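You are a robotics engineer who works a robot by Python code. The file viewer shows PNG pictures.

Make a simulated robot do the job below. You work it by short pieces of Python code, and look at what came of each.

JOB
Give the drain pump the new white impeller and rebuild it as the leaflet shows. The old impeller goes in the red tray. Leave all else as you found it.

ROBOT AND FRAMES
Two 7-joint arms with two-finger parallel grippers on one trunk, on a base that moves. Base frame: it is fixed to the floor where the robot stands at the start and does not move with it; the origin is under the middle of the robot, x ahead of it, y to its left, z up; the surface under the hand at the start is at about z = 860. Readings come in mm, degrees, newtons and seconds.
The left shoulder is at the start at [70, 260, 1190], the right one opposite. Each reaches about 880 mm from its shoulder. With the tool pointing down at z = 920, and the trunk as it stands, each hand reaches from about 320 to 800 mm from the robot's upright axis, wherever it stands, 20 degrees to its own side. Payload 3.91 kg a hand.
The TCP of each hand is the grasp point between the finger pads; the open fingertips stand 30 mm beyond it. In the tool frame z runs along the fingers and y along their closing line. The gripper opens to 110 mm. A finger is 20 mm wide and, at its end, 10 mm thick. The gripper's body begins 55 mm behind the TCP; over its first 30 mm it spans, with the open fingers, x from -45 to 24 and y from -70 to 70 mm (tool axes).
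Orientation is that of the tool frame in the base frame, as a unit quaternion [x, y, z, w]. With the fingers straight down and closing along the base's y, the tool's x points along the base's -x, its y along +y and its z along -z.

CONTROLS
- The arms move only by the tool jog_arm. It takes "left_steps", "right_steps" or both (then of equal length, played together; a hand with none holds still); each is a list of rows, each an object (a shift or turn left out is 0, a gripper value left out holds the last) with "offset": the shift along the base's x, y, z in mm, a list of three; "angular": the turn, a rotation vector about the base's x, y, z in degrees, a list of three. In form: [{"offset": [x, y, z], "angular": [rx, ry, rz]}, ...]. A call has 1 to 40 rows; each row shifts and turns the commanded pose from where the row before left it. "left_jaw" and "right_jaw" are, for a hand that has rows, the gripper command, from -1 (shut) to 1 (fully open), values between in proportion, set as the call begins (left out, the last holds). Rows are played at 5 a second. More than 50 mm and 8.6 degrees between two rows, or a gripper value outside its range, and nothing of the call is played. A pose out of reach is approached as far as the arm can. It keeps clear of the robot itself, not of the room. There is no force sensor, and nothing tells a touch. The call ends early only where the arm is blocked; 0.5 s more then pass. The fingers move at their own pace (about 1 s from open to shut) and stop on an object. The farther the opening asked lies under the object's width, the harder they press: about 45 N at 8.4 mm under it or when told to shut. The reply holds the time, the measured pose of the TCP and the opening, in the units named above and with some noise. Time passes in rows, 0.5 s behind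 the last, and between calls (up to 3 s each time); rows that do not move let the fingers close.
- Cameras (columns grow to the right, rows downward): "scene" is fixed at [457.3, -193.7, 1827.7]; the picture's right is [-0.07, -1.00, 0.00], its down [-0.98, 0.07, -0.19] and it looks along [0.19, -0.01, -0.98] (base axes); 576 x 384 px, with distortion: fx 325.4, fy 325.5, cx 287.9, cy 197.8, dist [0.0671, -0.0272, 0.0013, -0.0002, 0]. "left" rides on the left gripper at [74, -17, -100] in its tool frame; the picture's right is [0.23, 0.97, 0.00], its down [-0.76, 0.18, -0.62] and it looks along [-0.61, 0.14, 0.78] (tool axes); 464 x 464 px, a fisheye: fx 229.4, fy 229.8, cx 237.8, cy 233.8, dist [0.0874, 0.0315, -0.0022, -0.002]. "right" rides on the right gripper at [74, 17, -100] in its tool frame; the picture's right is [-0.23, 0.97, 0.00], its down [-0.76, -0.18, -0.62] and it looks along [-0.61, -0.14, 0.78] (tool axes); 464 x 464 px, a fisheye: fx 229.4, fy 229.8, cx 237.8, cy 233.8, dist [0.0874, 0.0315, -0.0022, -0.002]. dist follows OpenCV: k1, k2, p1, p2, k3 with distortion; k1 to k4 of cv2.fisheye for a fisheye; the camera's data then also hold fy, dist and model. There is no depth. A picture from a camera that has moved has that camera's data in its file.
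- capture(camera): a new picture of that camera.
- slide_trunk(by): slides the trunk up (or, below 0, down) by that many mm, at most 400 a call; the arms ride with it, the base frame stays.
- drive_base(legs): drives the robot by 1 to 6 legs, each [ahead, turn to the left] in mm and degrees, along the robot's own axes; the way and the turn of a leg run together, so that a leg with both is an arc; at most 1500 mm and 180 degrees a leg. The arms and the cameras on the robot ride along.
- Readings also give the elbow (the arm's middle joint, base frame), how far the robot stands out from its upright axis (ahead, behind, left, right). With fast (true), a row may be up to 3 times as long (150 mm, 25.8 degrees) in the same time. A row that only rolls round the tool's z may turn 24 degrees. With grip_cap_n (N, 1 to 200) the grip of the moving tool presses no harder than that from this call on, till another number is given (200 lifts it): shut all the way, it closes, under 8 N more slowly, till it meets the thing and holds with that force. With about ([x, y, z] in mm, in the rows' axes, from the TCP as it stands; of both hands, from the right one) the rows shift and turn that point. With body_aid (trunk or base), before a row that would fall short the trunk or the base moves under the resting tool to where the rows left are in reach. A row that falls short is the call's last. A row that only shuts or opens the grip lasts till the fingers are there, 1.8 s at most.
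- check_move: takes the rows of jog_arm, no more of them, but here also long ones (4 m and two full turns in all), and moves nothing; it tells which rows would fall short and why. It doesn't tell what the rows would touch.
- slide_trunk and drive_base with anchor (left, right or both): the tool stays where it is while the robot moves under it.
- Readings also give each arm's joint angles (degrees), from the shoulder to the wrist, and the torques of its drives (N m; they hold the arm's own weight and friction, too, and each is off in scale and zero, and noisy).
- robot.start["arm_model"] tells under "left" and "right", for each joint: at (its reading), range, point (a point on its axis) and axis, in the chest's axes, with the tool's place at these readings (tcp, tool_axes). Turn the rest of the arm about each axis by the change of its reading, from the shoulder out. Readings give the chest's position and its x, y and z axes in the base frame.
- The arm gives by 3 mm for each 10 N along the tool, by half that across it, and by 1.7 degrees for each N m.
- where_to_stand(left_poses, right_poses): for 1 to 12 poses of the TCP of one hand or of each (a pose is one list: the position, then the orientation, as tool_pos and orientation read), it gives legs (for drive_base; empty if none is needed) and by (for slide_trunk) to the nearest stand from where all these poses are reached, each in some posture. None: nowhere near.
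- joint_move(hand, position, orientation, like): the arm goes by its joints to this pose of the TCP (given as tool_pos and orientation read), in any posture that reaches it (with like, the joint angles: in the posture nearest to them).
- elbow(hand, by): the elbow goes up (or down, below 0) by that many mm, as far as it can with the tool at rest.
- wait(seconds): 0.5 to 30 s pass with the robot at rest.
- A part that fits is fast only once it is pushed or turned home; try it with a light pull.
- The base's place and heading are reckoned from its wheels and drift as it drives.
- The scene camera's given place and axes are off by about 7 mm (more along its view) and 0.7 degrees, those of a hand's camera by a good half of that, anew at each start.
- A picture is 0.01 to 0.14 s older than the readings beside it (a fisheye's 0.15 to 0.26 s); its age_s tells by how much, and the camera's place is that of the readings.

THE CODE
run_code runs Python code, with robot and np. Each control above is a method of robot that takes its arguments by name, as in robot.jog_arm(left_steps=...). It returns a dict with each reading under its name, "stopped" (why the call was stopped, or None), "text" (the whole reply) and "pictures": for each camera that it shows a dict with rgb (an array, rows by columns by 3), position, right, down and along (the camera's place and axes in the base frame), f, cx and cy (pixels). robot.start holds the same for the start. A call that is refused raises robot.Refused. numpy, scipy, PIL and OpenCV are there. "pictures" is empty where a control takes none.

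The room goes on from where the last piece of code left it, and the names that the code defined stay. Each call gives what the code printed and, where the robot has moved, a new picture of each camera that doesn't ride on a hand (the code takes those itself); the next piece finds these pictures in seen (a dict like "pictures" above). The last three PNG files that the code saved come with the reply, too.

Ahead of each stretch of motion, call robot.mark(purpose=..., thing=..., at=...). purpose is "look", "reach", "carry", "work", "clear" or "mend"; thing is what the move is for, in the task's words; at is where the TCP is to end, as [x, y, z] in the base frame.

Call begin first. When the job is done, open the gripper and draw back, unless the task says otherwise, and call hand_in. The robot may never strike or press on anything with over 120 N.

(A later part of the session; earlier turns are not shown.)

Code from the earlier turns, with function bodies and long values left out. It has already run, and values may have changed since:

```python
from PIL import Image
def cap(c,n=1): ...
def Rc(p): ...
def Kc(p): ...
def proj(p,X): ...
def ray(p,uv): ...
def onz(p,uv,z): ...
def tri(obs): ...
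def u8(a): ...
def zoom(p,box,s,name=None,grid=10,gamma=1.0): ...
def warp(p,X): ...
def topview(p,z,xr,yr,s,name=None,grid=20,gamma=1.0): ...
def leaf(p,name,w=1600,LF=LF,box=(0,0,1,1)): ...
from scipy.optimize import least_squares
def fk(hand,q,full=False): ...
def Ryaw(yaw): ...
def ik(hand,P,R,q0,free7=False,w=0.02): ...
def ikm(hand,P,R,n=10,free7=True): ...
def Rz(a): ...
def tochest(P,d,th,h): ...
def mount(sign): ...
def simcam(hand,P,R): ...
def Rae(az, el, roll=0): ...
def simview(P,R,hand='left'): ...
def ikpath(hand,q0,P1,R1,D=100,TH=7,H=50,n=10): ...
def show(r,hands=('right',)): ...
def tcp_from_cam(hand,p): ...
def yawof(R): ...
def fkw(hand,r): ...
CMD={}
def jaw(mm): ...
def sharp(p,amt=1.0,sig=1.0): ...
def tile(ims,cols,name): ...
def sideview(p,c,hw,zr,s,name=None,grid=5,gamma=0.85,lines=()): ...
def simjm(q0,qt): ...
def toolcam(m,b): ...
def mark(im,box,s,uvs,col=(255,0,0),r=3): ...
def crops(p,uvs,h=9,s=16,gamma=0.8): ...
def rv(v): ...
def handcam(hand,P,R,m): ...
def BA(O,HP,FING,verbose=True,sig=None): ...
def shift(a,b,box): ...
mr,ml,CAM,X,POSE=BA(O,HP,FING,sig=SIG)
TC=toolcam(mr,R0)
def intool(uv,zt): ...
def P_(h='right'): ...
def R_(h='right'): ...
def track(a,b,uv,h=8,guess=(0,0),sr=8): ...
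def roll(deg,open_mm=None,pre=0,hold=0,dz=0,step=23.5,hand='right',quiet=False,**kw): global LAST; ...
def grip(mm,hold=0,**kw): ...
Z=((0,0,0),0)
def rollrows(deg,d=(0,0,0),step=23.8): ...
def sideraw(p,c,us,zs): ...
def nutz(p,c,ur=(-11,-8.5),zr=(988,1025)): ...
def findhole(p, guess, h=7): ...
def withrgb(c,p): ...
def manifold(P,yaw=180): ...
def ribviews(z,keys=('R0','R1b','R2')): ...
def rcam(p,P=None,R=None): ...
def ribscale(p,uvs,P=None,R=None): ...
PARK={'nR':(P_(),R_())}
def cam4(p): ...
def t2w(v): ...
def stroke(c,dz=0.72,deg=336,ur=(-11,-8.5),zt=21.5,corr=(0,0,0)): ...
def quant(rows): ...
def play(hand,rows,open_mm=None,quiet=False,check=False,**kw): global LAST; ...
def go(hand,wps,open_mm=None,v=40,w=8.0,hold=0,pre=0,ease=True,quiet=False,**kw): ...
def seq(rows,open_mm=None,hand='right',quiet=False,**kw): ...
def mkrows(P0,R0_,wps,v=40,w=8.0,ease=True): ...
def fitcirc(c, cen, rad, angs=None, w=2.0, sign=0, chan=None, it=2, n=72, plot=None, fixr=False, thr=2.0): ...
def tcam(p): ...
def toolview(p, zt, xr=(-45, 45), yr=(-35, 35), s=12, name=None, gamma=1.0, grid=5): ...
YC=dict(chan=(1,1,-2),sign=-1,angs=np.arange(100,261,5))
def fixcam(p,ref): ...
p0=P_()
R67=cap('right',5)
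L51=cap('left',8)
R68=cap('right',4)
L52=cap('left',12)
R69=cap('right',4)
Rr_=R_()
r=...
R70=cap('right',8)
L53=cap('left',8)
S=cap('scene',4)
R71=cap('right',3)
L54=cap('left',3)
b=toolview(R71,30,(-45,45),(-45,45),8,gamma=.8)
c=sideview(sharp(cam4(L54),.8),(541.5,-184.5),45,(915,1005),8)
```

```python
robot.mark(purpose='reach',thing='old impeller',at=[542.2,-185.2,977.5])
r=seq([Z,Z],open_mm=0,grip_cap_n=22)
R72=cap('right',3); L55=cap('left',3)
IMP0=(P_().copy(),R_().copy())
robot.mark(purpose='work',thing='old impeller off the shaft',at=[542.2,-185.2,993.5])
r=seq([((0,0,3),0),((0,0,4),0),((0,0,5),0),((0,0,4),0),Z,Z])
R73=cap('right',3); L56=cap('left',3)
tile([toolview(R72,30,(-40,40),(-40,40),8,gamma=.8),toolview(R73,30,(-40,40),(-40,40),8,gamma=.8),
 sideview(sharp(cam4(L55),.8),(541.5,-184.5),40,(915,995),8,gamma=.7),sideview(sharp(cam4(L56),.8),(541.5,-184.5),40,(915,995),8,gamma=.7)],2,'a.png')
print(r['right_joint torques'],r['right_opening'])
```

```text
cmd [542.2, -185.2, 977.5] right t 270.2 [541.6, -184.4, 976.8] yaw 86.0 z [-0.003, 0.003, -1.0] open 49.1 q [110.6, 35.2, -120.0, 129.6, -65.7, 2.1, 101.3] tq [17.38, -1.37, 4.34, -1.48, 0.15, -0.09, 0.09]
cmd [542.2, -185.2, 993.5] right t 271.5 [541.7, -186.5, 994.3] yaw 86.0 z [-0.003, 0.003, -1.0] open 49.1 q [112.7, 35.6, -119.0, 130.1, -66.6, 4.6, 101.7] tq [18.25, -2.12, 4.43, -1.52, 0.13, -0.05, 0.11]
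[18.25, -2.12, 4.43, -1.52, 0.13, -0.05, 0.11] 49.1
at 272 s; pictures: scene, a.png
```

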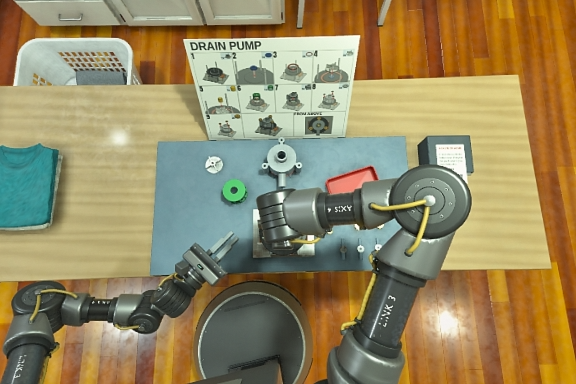

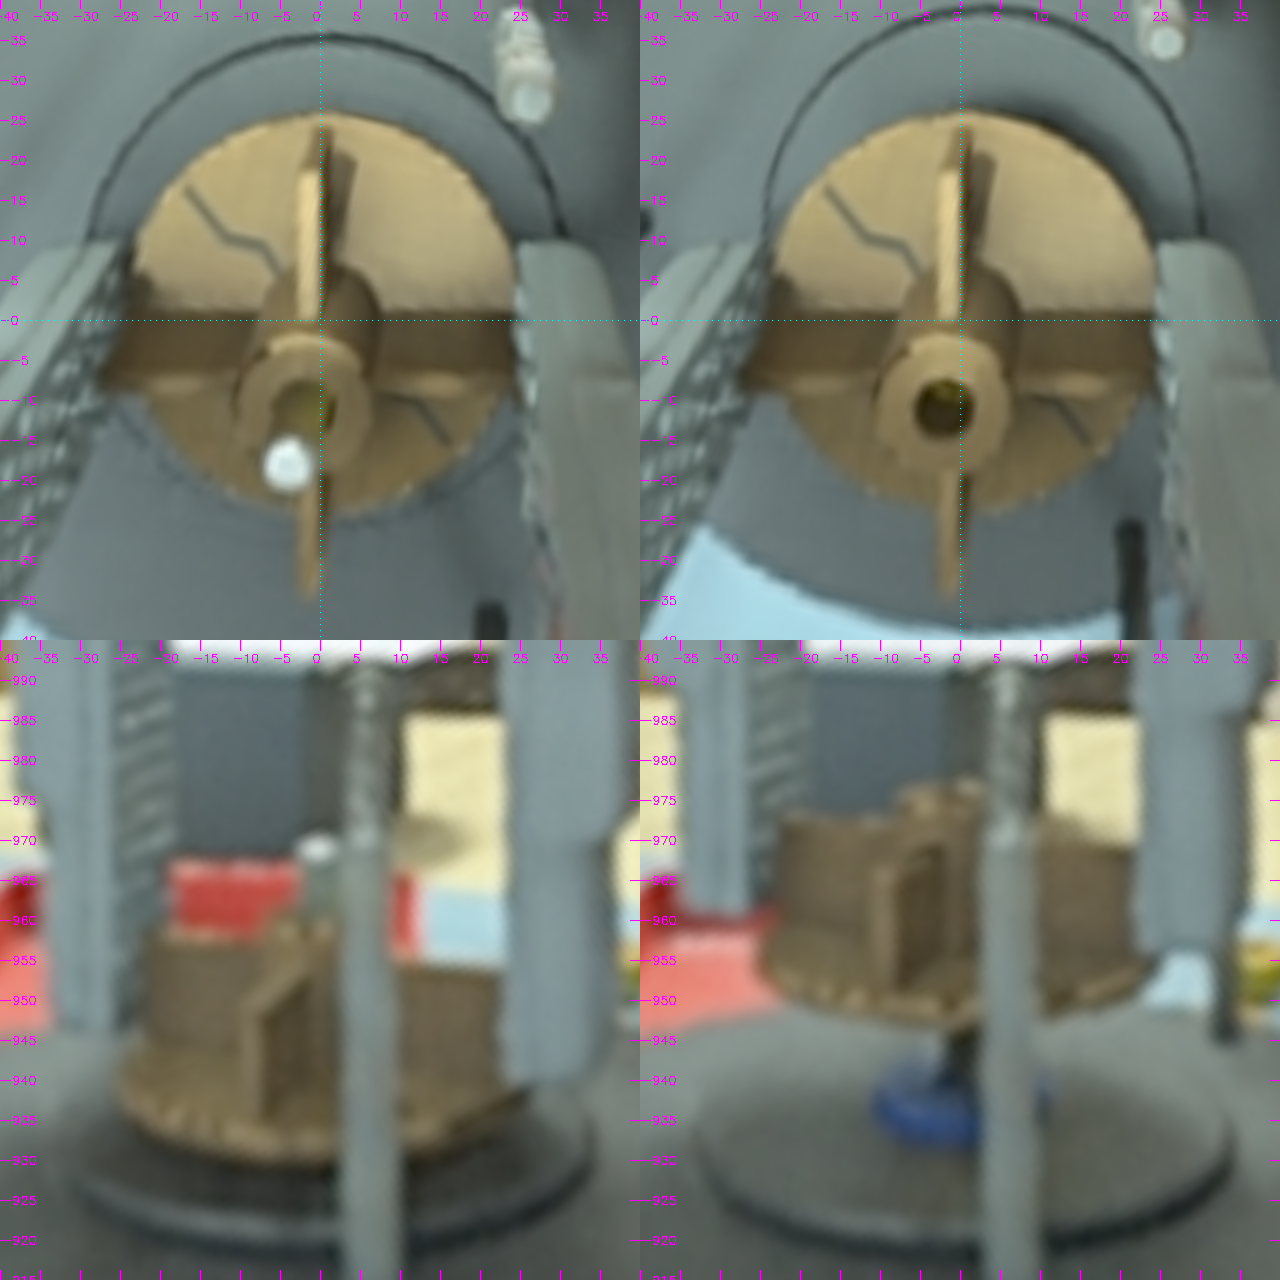

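```python
robot.mark(purpose='carry',thing='old impeller into the red tray',at=[648,-408,910])
Ry=Ryaw(86)
r=go('right',[((542.2,-185.2,1015),Ry,10),((542.2,-185.2,1050),Ry,25),((556,-215,1065),Ryaw(88),35),((600,-310,1050),Ryaw(95),45),((644,-398,985),Ryaw(104),45),((648,-408,940),Ryaw(105),30),((648,-408,914),Ryaw(105),12)],hold=2)
R74=cap('right',3); L57=cap('left',3)
Image.fromarray(u8(R74['rgb'])).resize((928,928),Image.BICUBIC).save('a.png')
tile([sideview(sharp(cam4(L57),.8),(541.5,-184.5),45,(915,1005),8,gamma=.7),zoom(L57,(150,120,330,300),4)],2,'b.png')
```

```text
cmd [648.0, -408.0, 914.0] right t 275.2 [647.8, -408.8, 915.0] yaw 104.5 z [-0.001, -0.004, -1.0] open 49.1 q [104.3, 56.9, -125.9, 94.7, -65.8, 5.7, 28.8] tq [16.96, -3.96, 5.32, -2.27, 0.29, 0.0, 0.03]
at 275 s; pictures: scene, a.png, b.png
```

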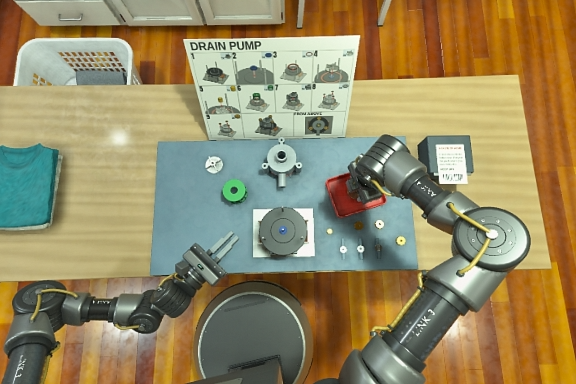

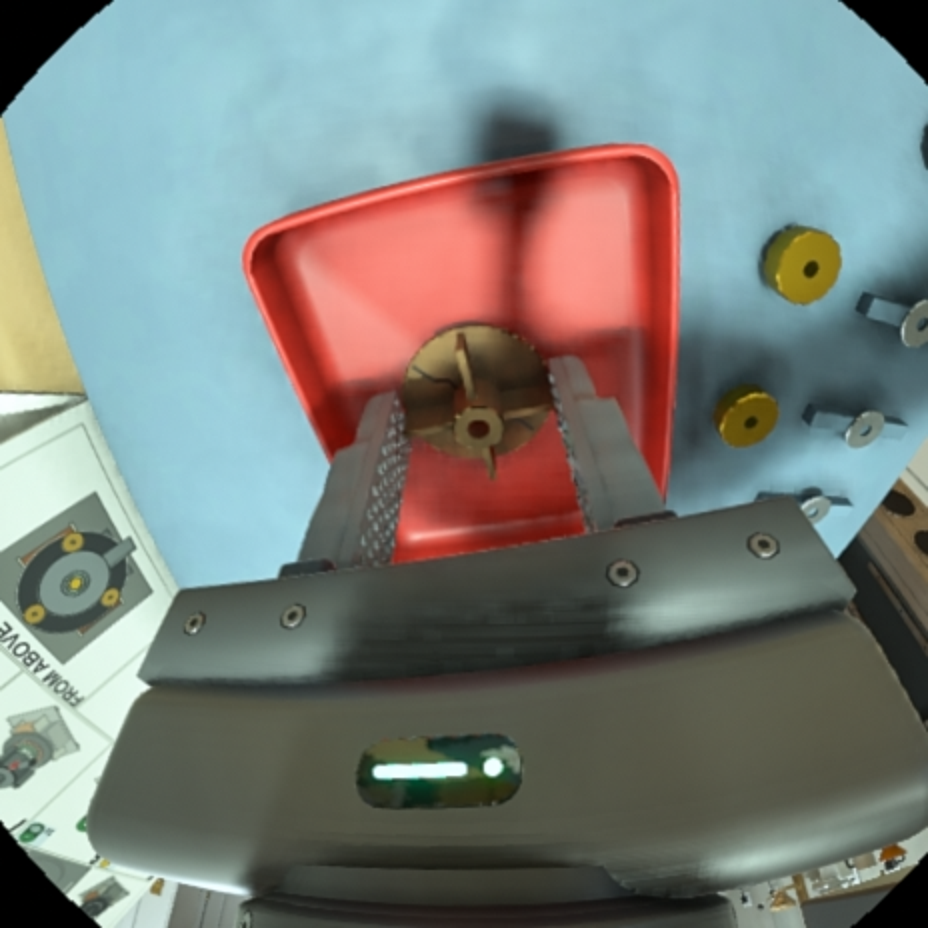

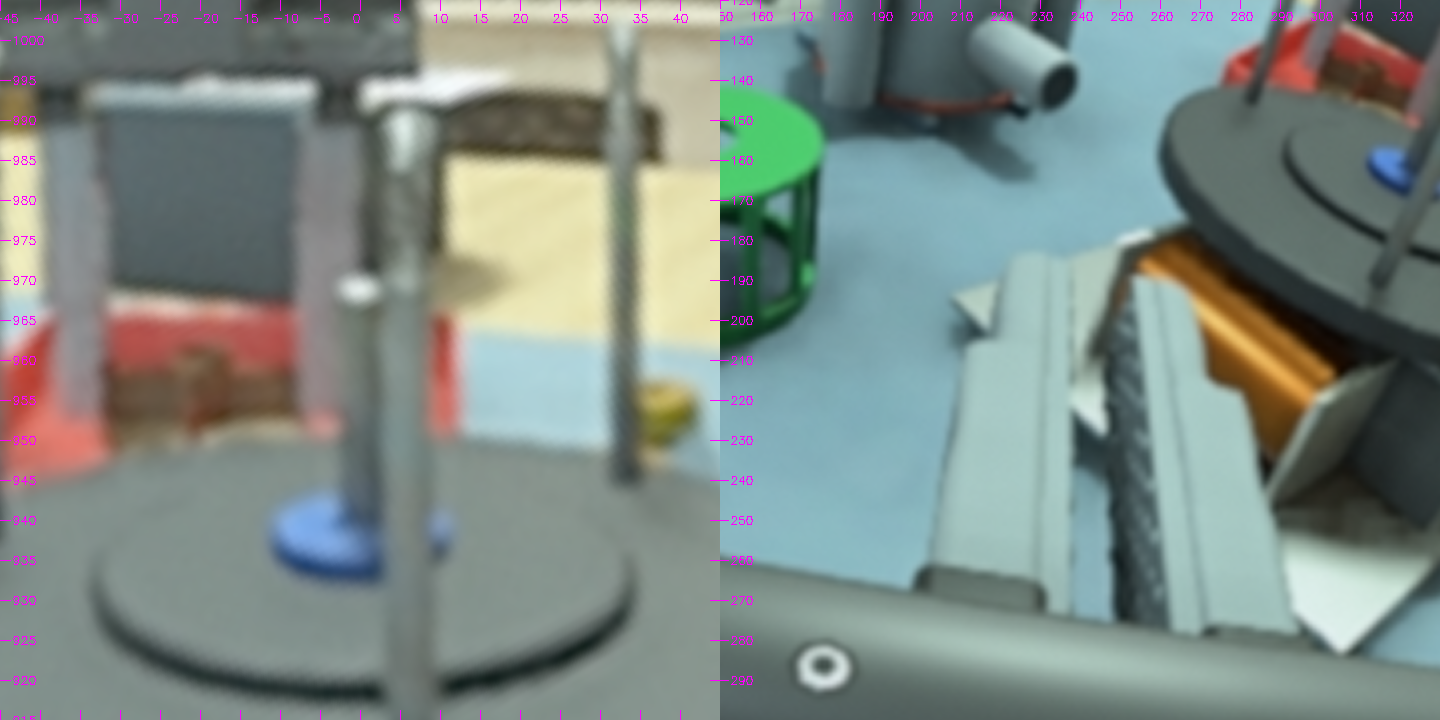

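```python
r=seq([((0,0,-2.5),0),((0,0,-2.5),0),Z])
R75=cap('right',3)
S=cap('scene',6); S5=S
a=topview(withrgb(CAM['S0'],S),885,(720,810),(-35,55),8,grid=10)
b=topview(withrgb(CAM['S0'],S),871,(720,810),(-35,55),8,grid=10)
tile([a,b],2,'a.png')
tile([toolview(R74,36,(-50,50),(-50,50),7,gamma=.8),toolview(R75,36,(-50,50),(-50,50),7,gamma=.8)],2,'b.png')
for yaw in (115,25,205):
    rows=quant(mkrows(*CMD['right'],[((648,-408,960),R_(),30),((680,-330,1015),Ryaw(105),45),((750,-60,1015),Ryaw((105+yaw)/2),45),((765,10,960),Ryaw(yaw),30),((765,10,905),Ryaw(yaw),20)],40,8.0,True))
    c=robot.check_move(right_steps=rows); print(yaw,len(rows),c['text'][:600])
```

```text
cmd [648.0, -408.0, 909.0] right t 275.9 [648.8, -407.5, 908.6] yaw 104.5 z [-0.004, -0.005, -1.0] open 49.1 q [103.5, 56.7, -125.9, 94.3, -65.2, 5.5, 28.8] tq [17.31, -3.54, 5.5, -1.91, 0.26, -0.16, 0.03]
115 17 every row is in reach
25 19 every row is in reach
205 21 every row is in reach
at 276 s; pictures: scene, a.png, b.png
```

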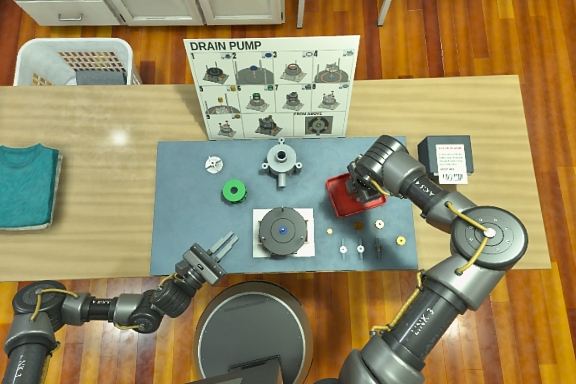

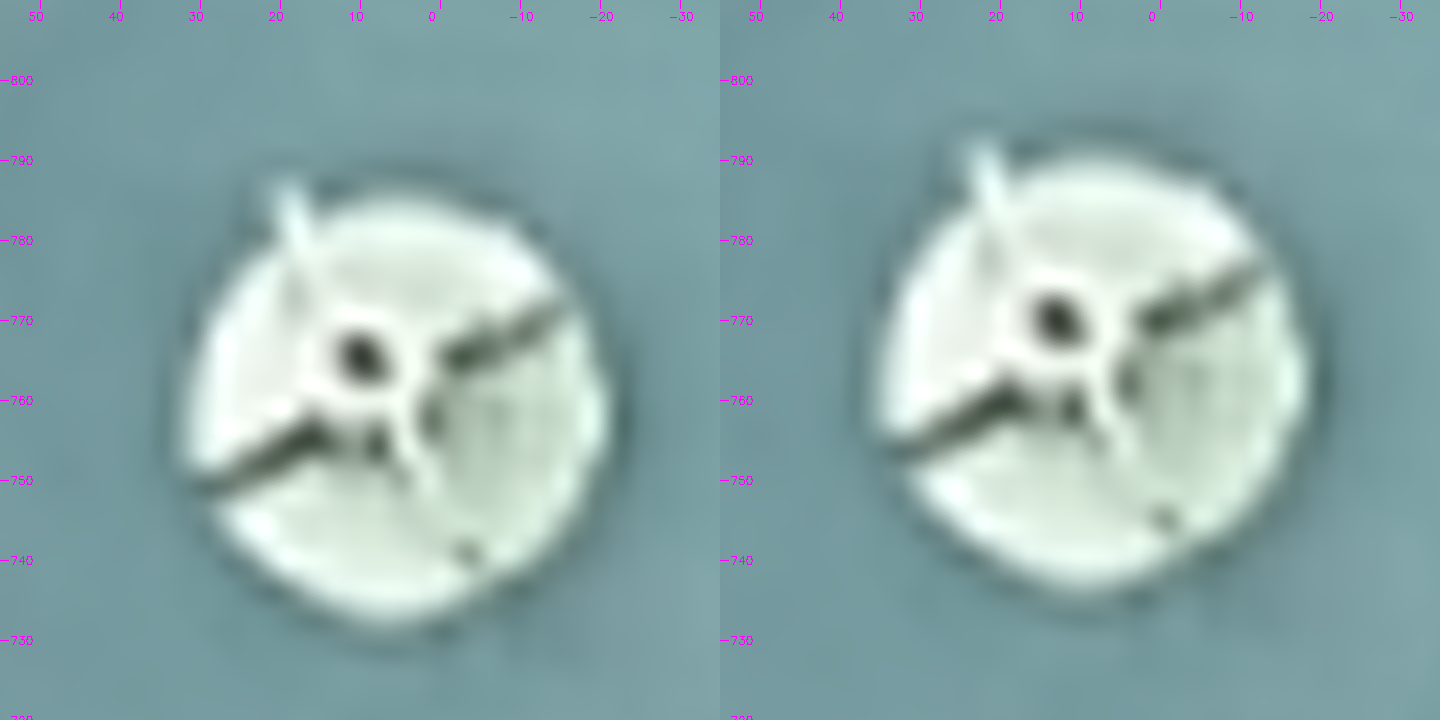

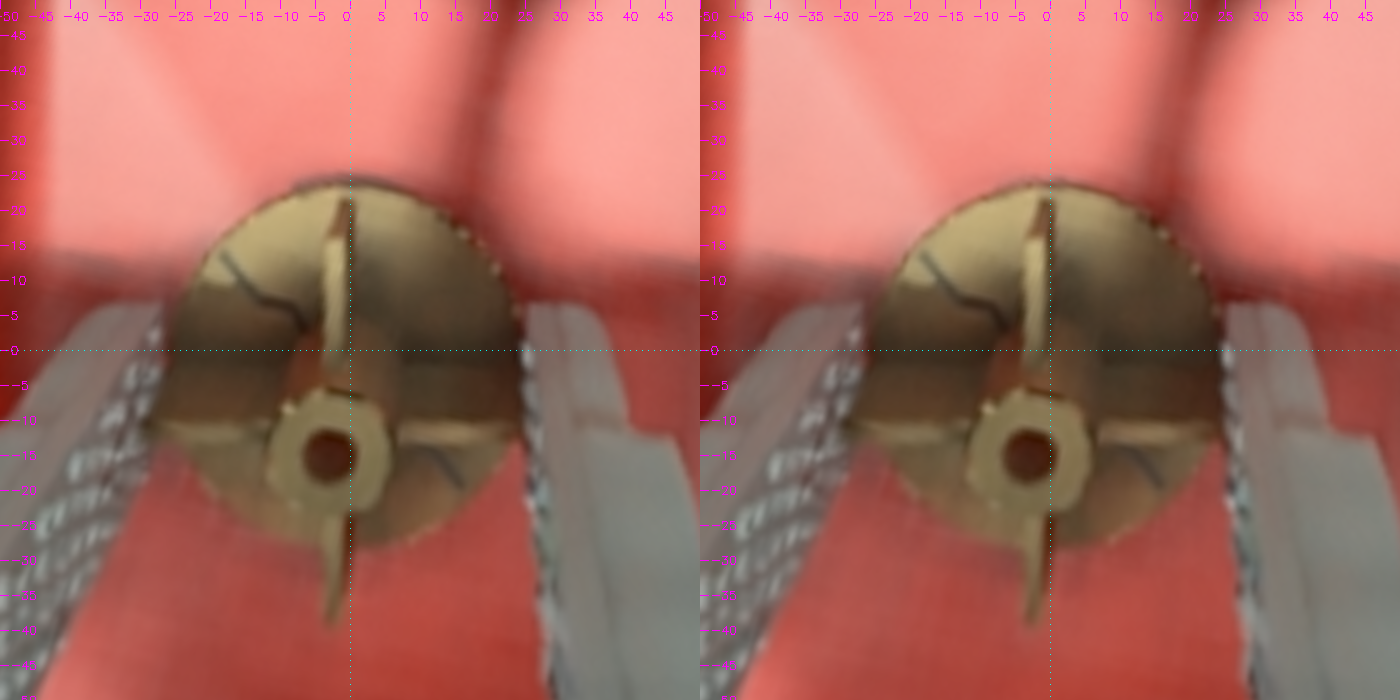

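```python
robot.mark(purpose='clear',thing='old impeller',at=[648,-408,950])
PARK['old']=(P_().copy(),R_().copy())
r=seq([Z],open_mm=62,quiet=True)
robot.mark(purpose='reach',thing='new white impeller',at=[764,8.5,905.5])
r=go('right',[((648,-408,950),R_(),25),((668,-360,1005),Ryaw(106),45),((700,-260,1020),Ryaw(109),48),((745,-90,1015),Ryaw(113),48),((762,0,975),Ryaw(117),40),((764,8.5,935),Ryaw(117),25)],hold=3)
R76=cap('right',3)
Image.fromarray(u8(R76['rgb'])).resize((928,928),Image.BICUBIC).save('a.png')
zt=935-905.5
tile([toolview(R76,33.5+zt,(-45,45),(-45,45),8,gamma=1.5),toolview(R76,15+zt,(-45,45),(-45,45),8,gamma=1.5)],2,'b.png')
```

```text
cmd [764.0, 8.5, 935.0] right t 280.5 [762.5, 8.3, 934.1] yaw 116.9 z [0.004, 0.002, -1.0] open 61.8 q [95.6, -7.6, -127.1, 42.6, -66.4, 30.9, 35.0] tq [26.53, 1.03, 2.34, -4.11, 0.24, -0.12, 0.12]
at 280 s; pictures: scene, a.png, b.png
```

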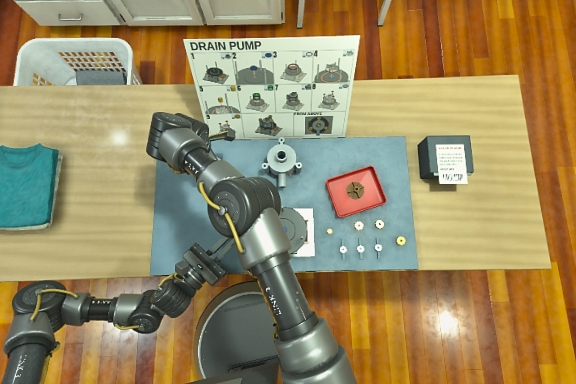

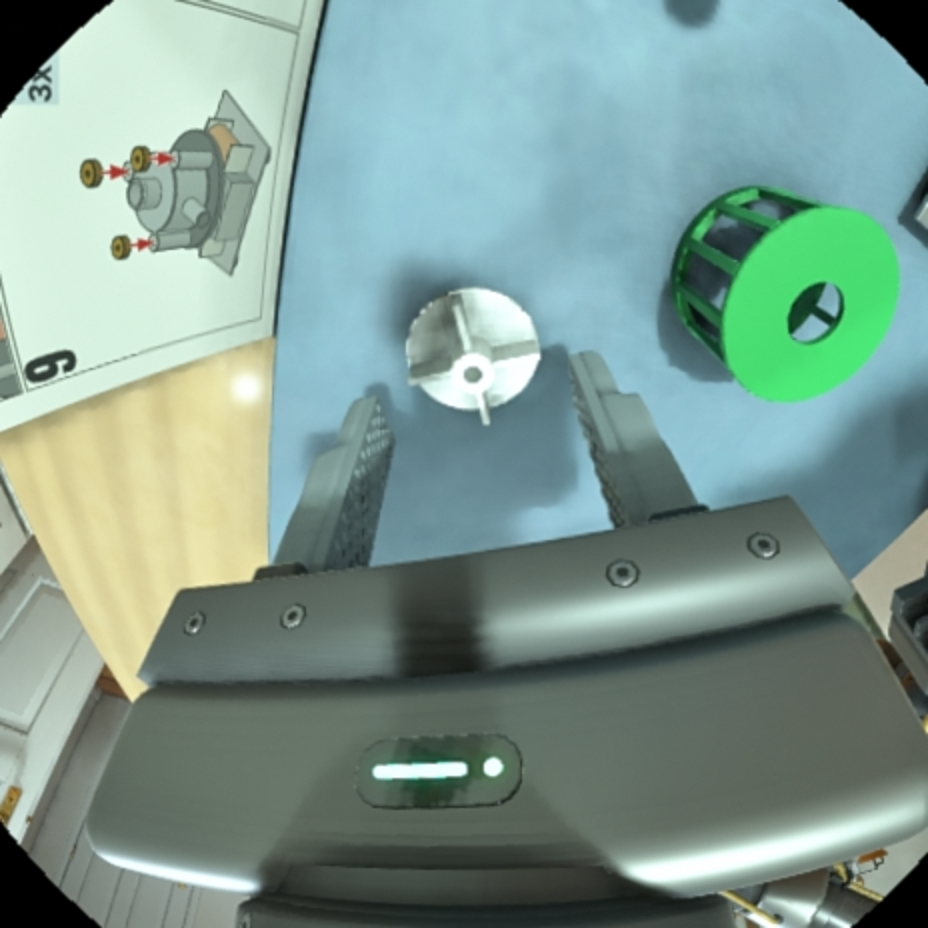

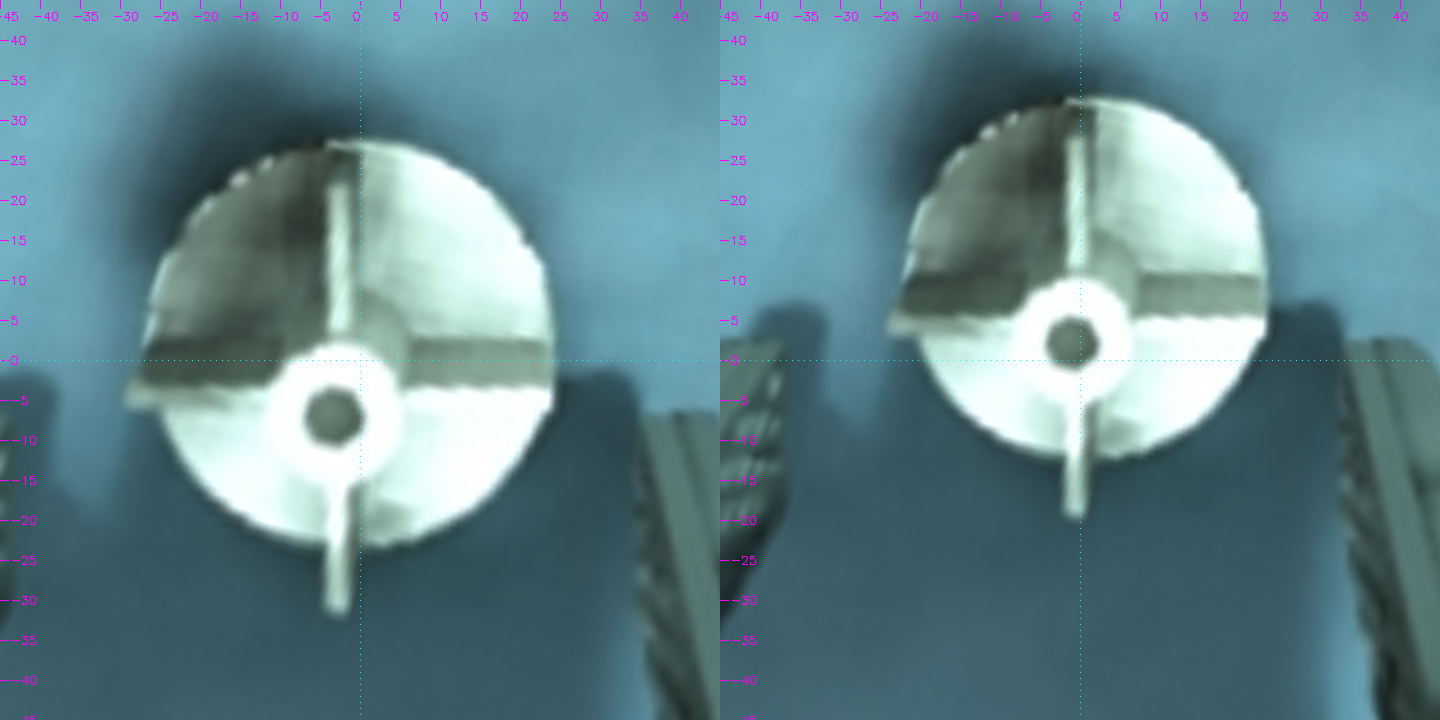

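```python
d=t2w((2.2,-1.0)); P=P_()+d
r=go('right',[((P[0],P[1],920),R_(),10),((P[0],P[1],906.3),R_(),8)],open_mm=58,hold=2)
R77=cap('right',3)
tile([toolview(R77,33.5,(-40,40),(-40,40),8,gamma=1.3),toolview(R77,15,(-40,40),(-40,40),8,gamma=1.3),toolview(R72,15,(-40,40),(-40,40),8,gamma=.8)],3,'b.png')
for p in (R77,R72,R73,R75):
    print(fitcirc(tcam(p),(0,0,33.5),25.5,w=2.5,angs=np.r_[-50:51:4,130:231:4]),fitcirc(tcam(p),(0,0,15),3.4,w=2,sign=1))
```

```text
cmd [765.9, 7.0, 906.3] right t 281.9 [764.9, 8.7, 907.8] yaw 116.9 z [0.003, 0.001, -1.0] open 57.8 q [92.4, -8.5, -128.6, 39.6, -64.5, 30.6, 34.4] tq [26.13, 0.9, 2.31, -4.13, 0.15, -0.11, 0.13]
(array([ 1.2 , -0.31, 33.5 ]), 25.19, 39, 52) (array([ 1.3 , -0.15, 15.  ]), 3.27, 72, 72)
(array([-1.08, -0.18, 33.5 ]), 25.4, 37, 52) (array([-1.56,  0.06, 15.  ]), 3.66, 61, 72)
(array([-1.02, -0.05, 33.5 ]), 25.46, 38, 52) (array([-1.24,  0.12, 15.  ]), 3.36, 71, 72)
(array([-1.31, -0.58, 33.5 ]), 25.55, 30, 52) (array([-1.32,  0.07, 15.  ]), 3.35, 72, 72)
at 282 s; pictures: scene, b.png
```

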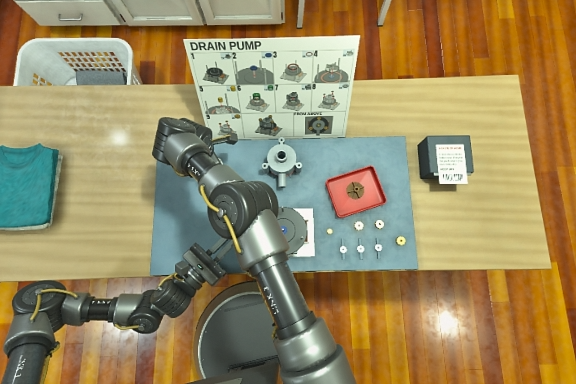

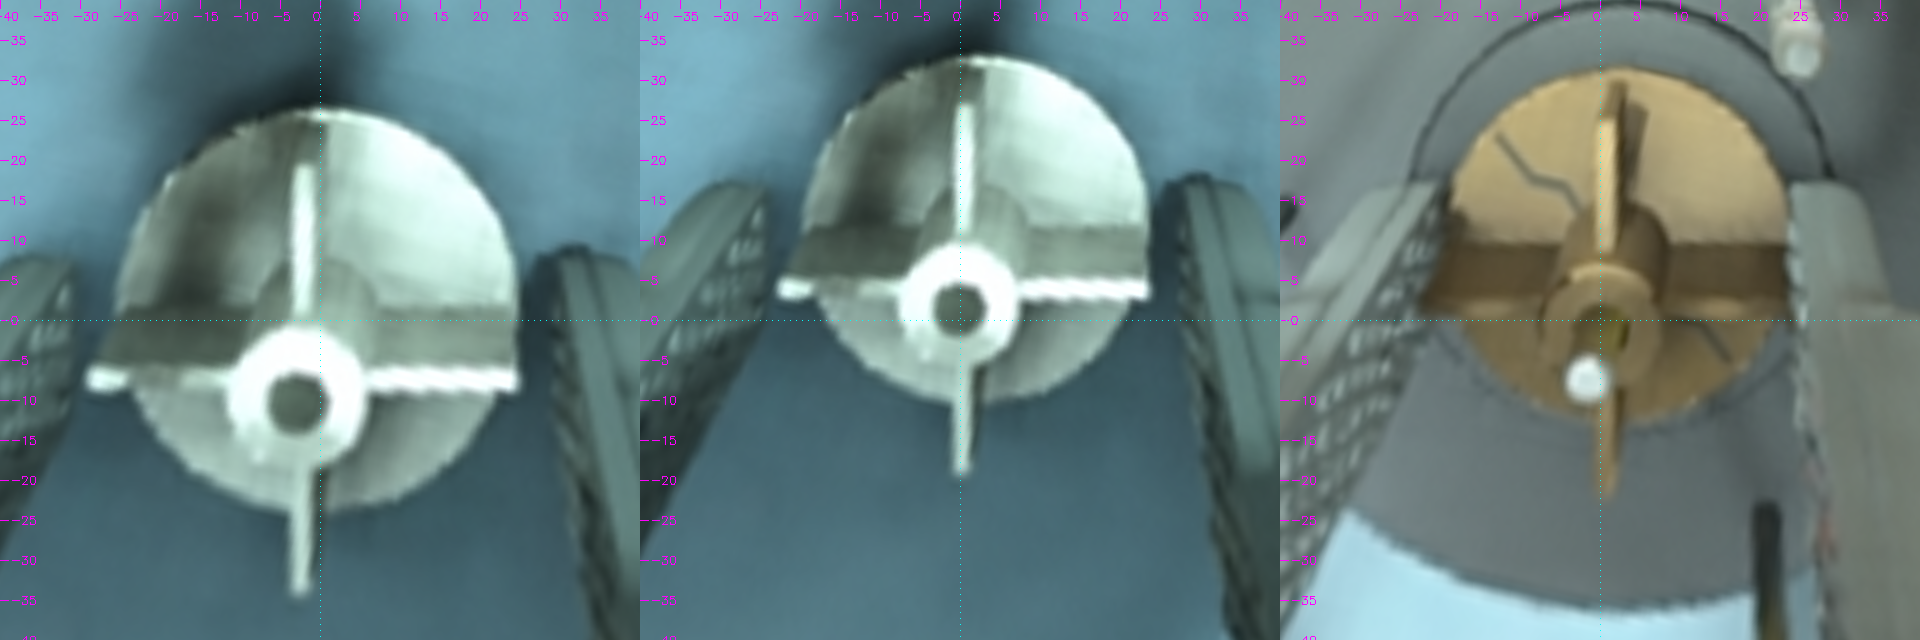

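```python
r=seq([((0,0,-1),0),Z,Z],open_mm=0,grip_cap_n=22)
R78=cap('right',2)
print(r['right_opening'])
assert 46<r['right_opening']<52
P=P_().copy()
robot.mark(purpose='carry',thing='new white impeller onto the shaft',at=[542.2,-185.2,977.5])
r=go('right',[((P[0],P[1],935),R_(),15),((755,0,990),Ryaw(116),35),((690,-60,1045),Ryaw(106),45),((600,-135,1065),Ryaw(95),45),((546,-182,1058),Ryaw(87),30),((542.0,-185.2,1040),Ryaw(86),15),((542.0,-185.2,1015),Ryaw(86),12)],hold=3)
R79=cap('right',4); L58=cap('left',4)
tile([toolview(R79,33.5,(-45,45),(-45,45),7,gamma=1.0),toolview(R79,78.5,(-45,45),(-45,45),7,gamma=1.0),sideview(sharp(cam4(L58),.8),(541.5,-184.5),45,(920,1010),7,gamma=.9)],3,'b.png')
for p in (R78,R79,R73):
    print(fitcirc(tcam(p),(0,0,33.5),25.5,w=2.5,angs=np.r_[-50:51:4,130:231:4]),fitcirc(tcam(p),(0,0,15),3.4,w=2,sign=1))
```

```text
cmd [765.9, 7.0, 905.3] right t 283.3 [765.6, 6.7, 906.8] yaw 116.9 z [0.001, 0.002, -1.0] open 48.7 q [92.3, -8.7, -129.0, 39.0, -64.4, 31.1, 34.1] tq [24.39, 0.18, 1.39, -4.44, 0.28, -0.13, 0.02]
48.7
cmd [542.0, -185.2, 1015.0] right t 287.2 [541.9, -186.3, 1014.5] yaw 85.9 z [-0.001, -0.001, -1.0] open 48.7 q [115.0, 36.2, -116.4, 130.9, -68.8, 8.1, 102.5] tq [17.61, -2.12, 4.6, -1.86, 0.15, -0.08, 0.09]
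(array([-0.12,  0.16, 33.5 ]), 25.18, 43, 52) (array([ 0.01,  0.29, 15.  ]), 3.22, 72, 72)
(array([ 0.01,  0.19, 33.5 ]), 25.34, 48, 52) (array([ 0.04,  0.3 , 15.  ]), 3.24, 72, 72)
(array([-1.02, -0.05, 33.5 ]), 25.46, 38, 52) (array([-1.24,  0.12, 15.  ]), 3.36, 71, 72)
at 287 s; pictures: scene, b.png
```

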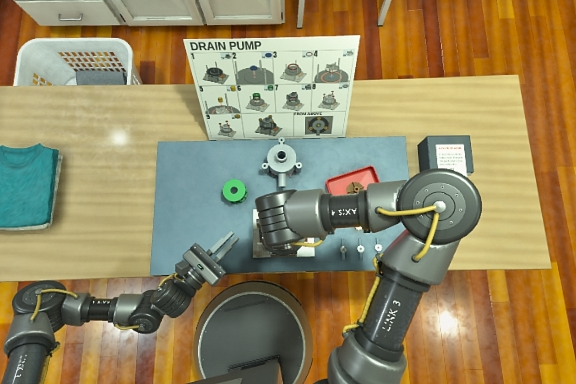

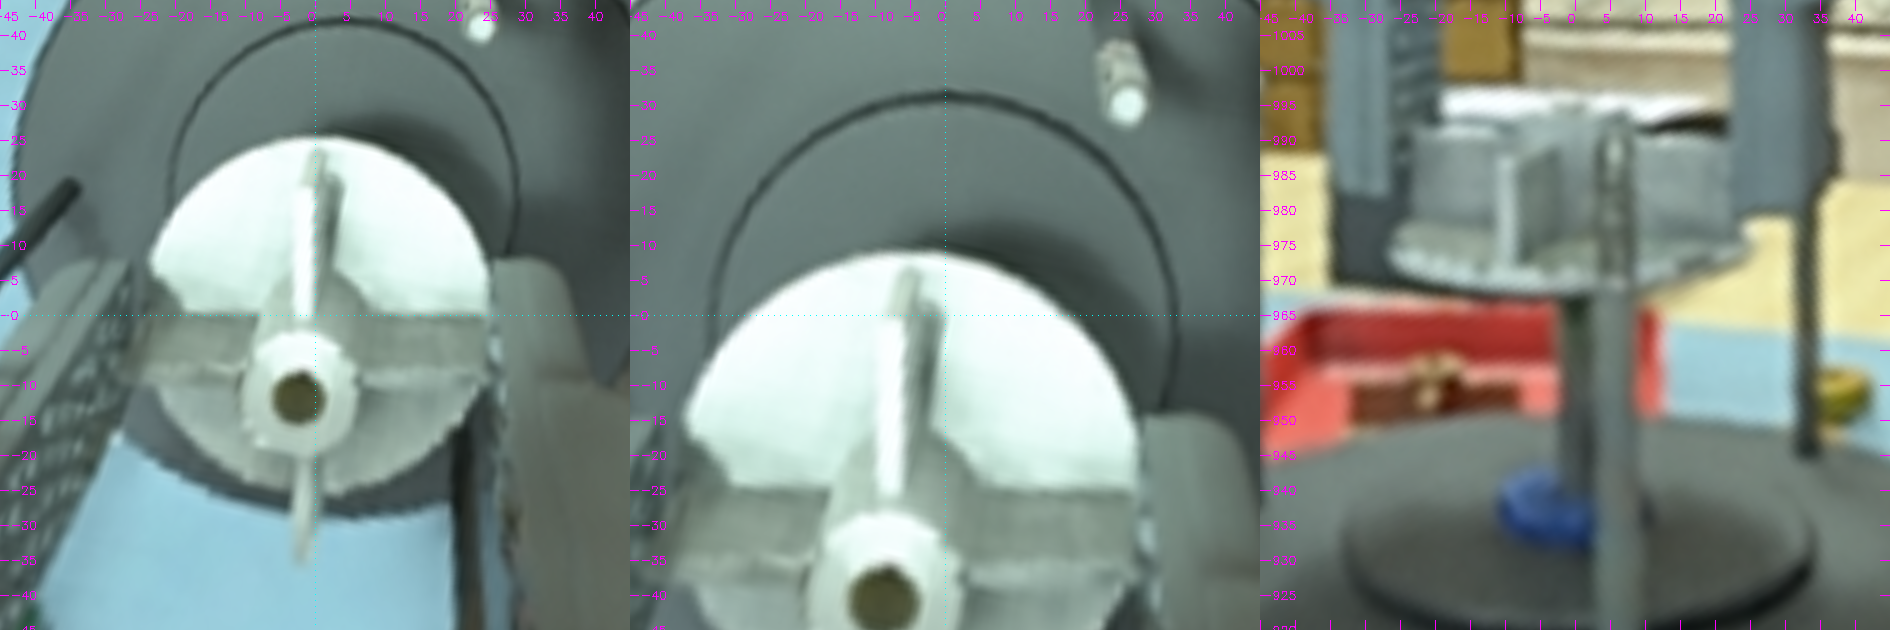

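```python
def ringpts(c,cen,rad,angs,w=2.5,mode='dark'):
    from scipy.ndimage import gaussian_filter1d
    rs=rad+np.arange(-w,w+1e-6,0.05); a=np.radians(angs)
    Xs=np.stack([cen[0]+np.outer(np.cos(a),rs),cen[1]+np.outer(np.sin(a),rs),np.full((len(a),len(rs)),cen[2])],-1)
    v=warp(c,Xs)
    if mode=='dark': m=gaussian_filter1d(v.mean(2),8,axis=1,order=2,mode='nearest')
    else: m=np.linalg.norm(gaussian_filter1d(v,6,axis=1,order=1,mode='nearest'),axis=2)
    j=m.argmax(1); return Xs[np.arange(len(a)),j]
def fitr(pts,rad=None):
    s=least_squares(lambda q:np.linalg.norm(pts[:,:2]-q[:2],axis=1)-(rad or q[2]),[0,0,33.],loss='cauchy',f_scale=0.2)
    return s.x.round(2),np.median(np.abs(s.fun)).round(2)
for nm,p,z in (('R72',R72,39),('R73',R73,55),('R79',R79,76.5),('R79',R79,75.5),('R79',R79,74.5)):
    pts=ringpts(tcam(p),(0,0,z),33.5,np.arange(-72,73,2.))
    print(nm,z,fitr(pts),fitr(pts,33.5))
ims=[sideview(sharp(cam4(p),.8),(541.5,-184.5),40,(925,1005),8,gamma=.8) for p in (L55,L56,L58)]
tile(ims,3,'a.png'); print([p['sh'] for p in (L55,L56,L58)])
tile([zoom(p,(130,70,350,290),3) for p in (R72,R73,R79)],3,'b.png')
```

```text
R72 39 (array([ 0.88, -0.02, 31.78]), np.float64(0.09)) (array([-1.02,  0.44, 33.  ]), np.float64(0.21))
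R73 55 (array([-0.16,  0.4 , 32.25]), np.float64(0.06)) (array([-1.57,  0.71, 33.  ]), np.float64(0.19))
R79 76.5 (array([-0.46,  0.1 , 32.28]), np.float64(0.06)) (array([-1.84,  0.33, 33.  ]), np.float64(0.17))
R79 75.5 (array([-0.16,  0.17, 32.15]), np.float64(0.07)) (array([-1.67,  0.45, 33.  ]), np.float64(0.17))
R79 74.5 (array([ 0.19,  0.25, 32.02]), np.float64(0.08)) (array([-1.46,  0.58, 33.  ]), np.float64(0.17))
[array([-0.89,  0.05], dtype=float32), array([-0.91,  0.05], dtype=float32), array([-0.92,  0.01], dtype=float32)]
at 287 s; pictures: a.png, b.png
```

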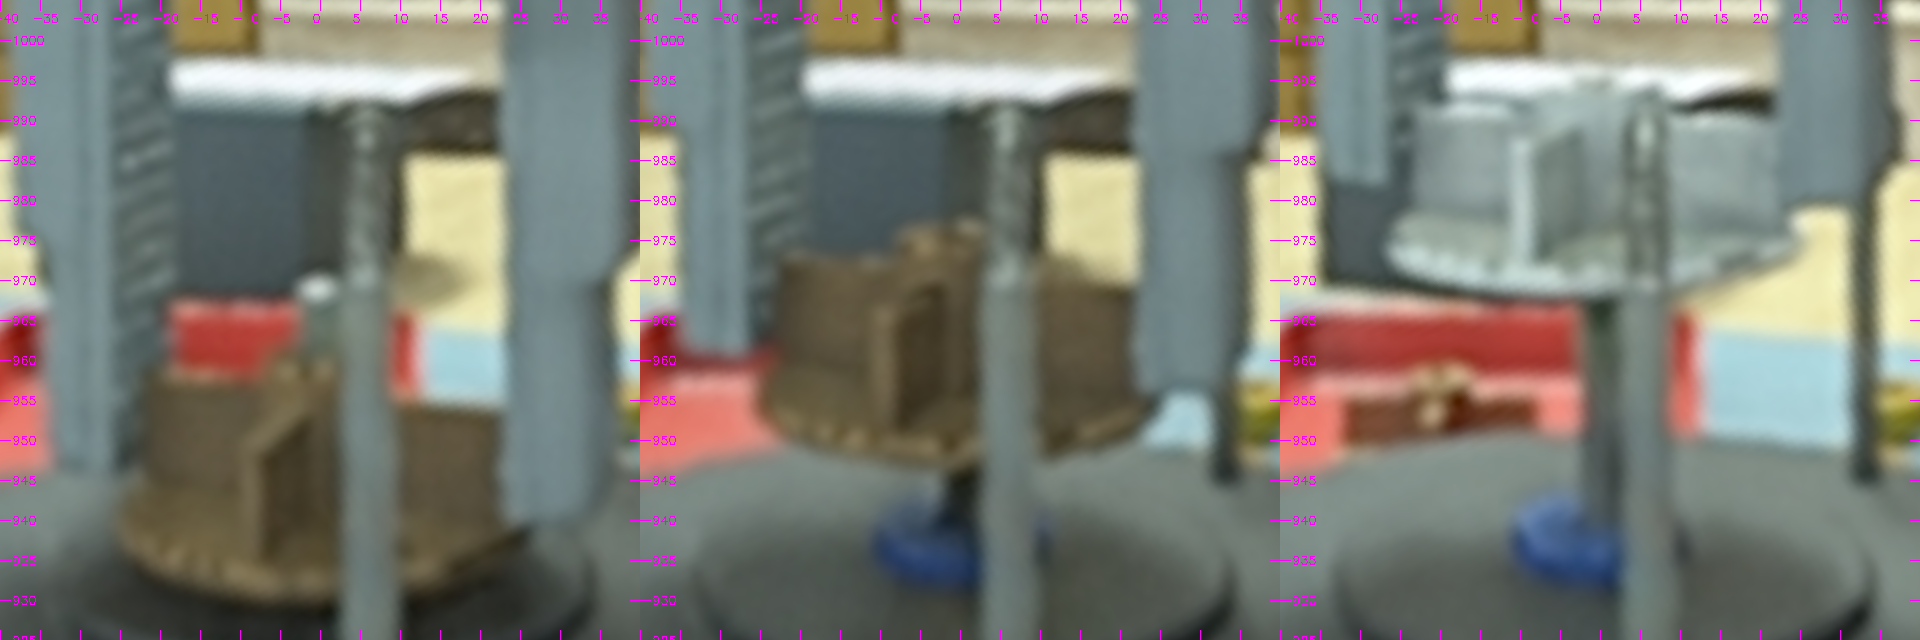

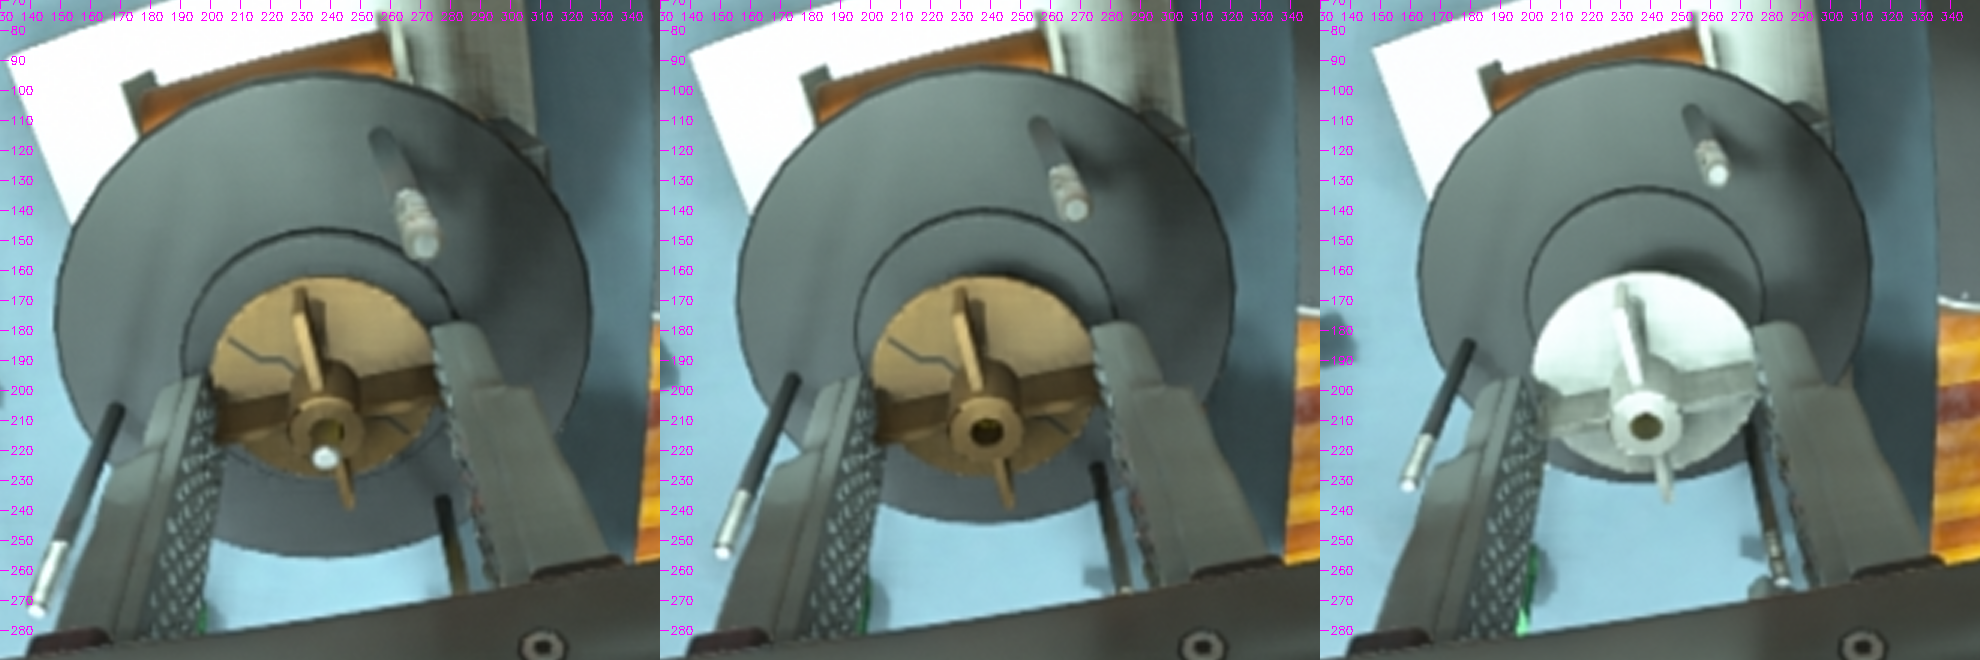

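```python
def flange(p,z,rad=None,angs=None,cen=(0,0)):
    c=tcam(p)
    angs=np.r_[-100:101:2.,166:197:1.5] if angs is None else angs
    pts=ringpts(c,(cen[0],cen[1],z),rad or 64.,angs,w=4,mode='edge')
    C=np.array(TC['position'],float)
    def res(q):
        zz=q[3] if rad else z
        P=C+(pts-C)*((zz-C[2])/(z-C[2]))
        return np.linalg.norm(P[:,:2]-q[:2],axis=1)-(rad or q[2])
    s=least_squares(res,[0,0,64.,z],loss='cauchy',f_scale=0.25)
    return s.x.round(2),np.median(np.abs(s.fun)).round(2)
for nm,p,z in (('R71',R71,42),('R72',R72,42),('R73',R73,58),('R79',R79,79.5)):
    print(nm,flange(p,z))
def blob(p,uv,r=4):
    g=p['rgb'].mean(2); u,v=int(round(uv[0])),int(round(uv[1]))
    for k in range(3):
        w=g[v-r:v+r+1,u-r:u+r+1]; yy,xx=np.mgrid[v-r:v+r+1,u-r:u+r+1]
        m=np.clip(w-(w.max()-0.25*(w.max()-w.min())),0,None)
        cu,cv_=(m*xx).sum()/m.sum(),(m*yy).sum()/m.sum(); u,v=int(round(cu)),int(round(cv_))
    return np.array([cu,cv_])
for nm,p,z,us in (('R72',R72,977.5,[(271.5,151.5),(142.5,272.5)]),('R73',R73,993.5,[(268.5,139.5),(151,253.5)]),('R79',R79,1015,[(262.5,128),(159.5,231.5),(284,263.5)])):
    print(nm,[ (blob(p,u,3).round(1),intool(blob(p,u,3),z-2-999.3)[:2]) for u in us])
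print('shaft tip R72',intool(blob(R72,(238,222.5)),977.5-2-969.5))
```

```text
R71 (array([ 0.69,  0.21, 63.1 , 42.  ]), np.float64(0.18))
R72 (array([ 0.48, -0.22, 63.2 , 42.  ]), np.float64(0.21))
R73 (array([-0.35,  0.24, 63.7 , 58.  ]), np.float64(0.23))
R79 (array([-0.79,  0.01, 64.03, 79.5 ]), np.float64(0.2))
R72 [(array([270.5, 152.8]), array([46.46, 21.88])), (array([141.9, 273.6]), array([ -0.3 , -52.09]))]
R73 [(array([267.9, 139.9]), array([46.25, 22.79])), (array([150.7, 254.2]), array([ -1.44, -52.26]))]
R79 [(array([262.6, 128.1]), array([46.13, 22.69])), (array([159.1, 232. ]), array([ -1.93, -53.18])), (array([284.2, 263.7]), array([-49.6 ,  22.75]))]
shaft tip R72 [-0.67 -0.32  6.  ]
at 287 s; pictures: none, as the robot has not moved
```

```python
d=t2w((-0.2,0.0))
r=seq([((d[0],d[1],-2),0),((0,0,-1.5),0),((0,0,-1.5),0),((0,0,-1.5),0),((0,0,-1.5),0),Z,Z])
R80=cap('right',3); L59=cap('left',4)
tile([sideview(sharp(cam4(p),.8),(541.5,-184.5),40,(925,1005),8,gamma=.9) for p in (L58,L59)]+[toolview(R80,33.5,(-40,40),(-40,40),8)],3,'a.png')
for p in (R79,R80):
    print(fitcirc(tcam(p),(0,0,33.5),25.5,w=2.5,angs=np.r_[-50:51:4,130:231:4]),fitcirc(tcam(p),(0,0,15),3.4,w=2,sign=1))
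print(flange(R80,71.5))
```

```text
cmd [542.0, -185.0, 1007.0] right t 288.7 [542.7, -186.2, 1007.4] yaw 85.9 z [-0.001, -0.001, -1.0] open 48.7 q [113.9, 36.2, -116.7, 130.6, -68.6, 6.9, 102.2] tq [17.62, -2.12, 4.46, -2.01, 0.11, -0.05, 0.11]
(array([ 0.01,  0.19, 33.5 ]), 25.34, 48, 52) (array([ 0.04,  0.3 , 15.  ]), 3.24, 72, 72)
(array([-0.03,  0.2 , 33.5 ]), 25.34, 47, 52) (array([ 0.03,  0.29, 15.  ]), 3.23, 72, 72)
(array([-0.53,  0.55, 63.82, 71.5 ]), np.float64(0.15))
at 289 s; pictures: scene, a.png
```

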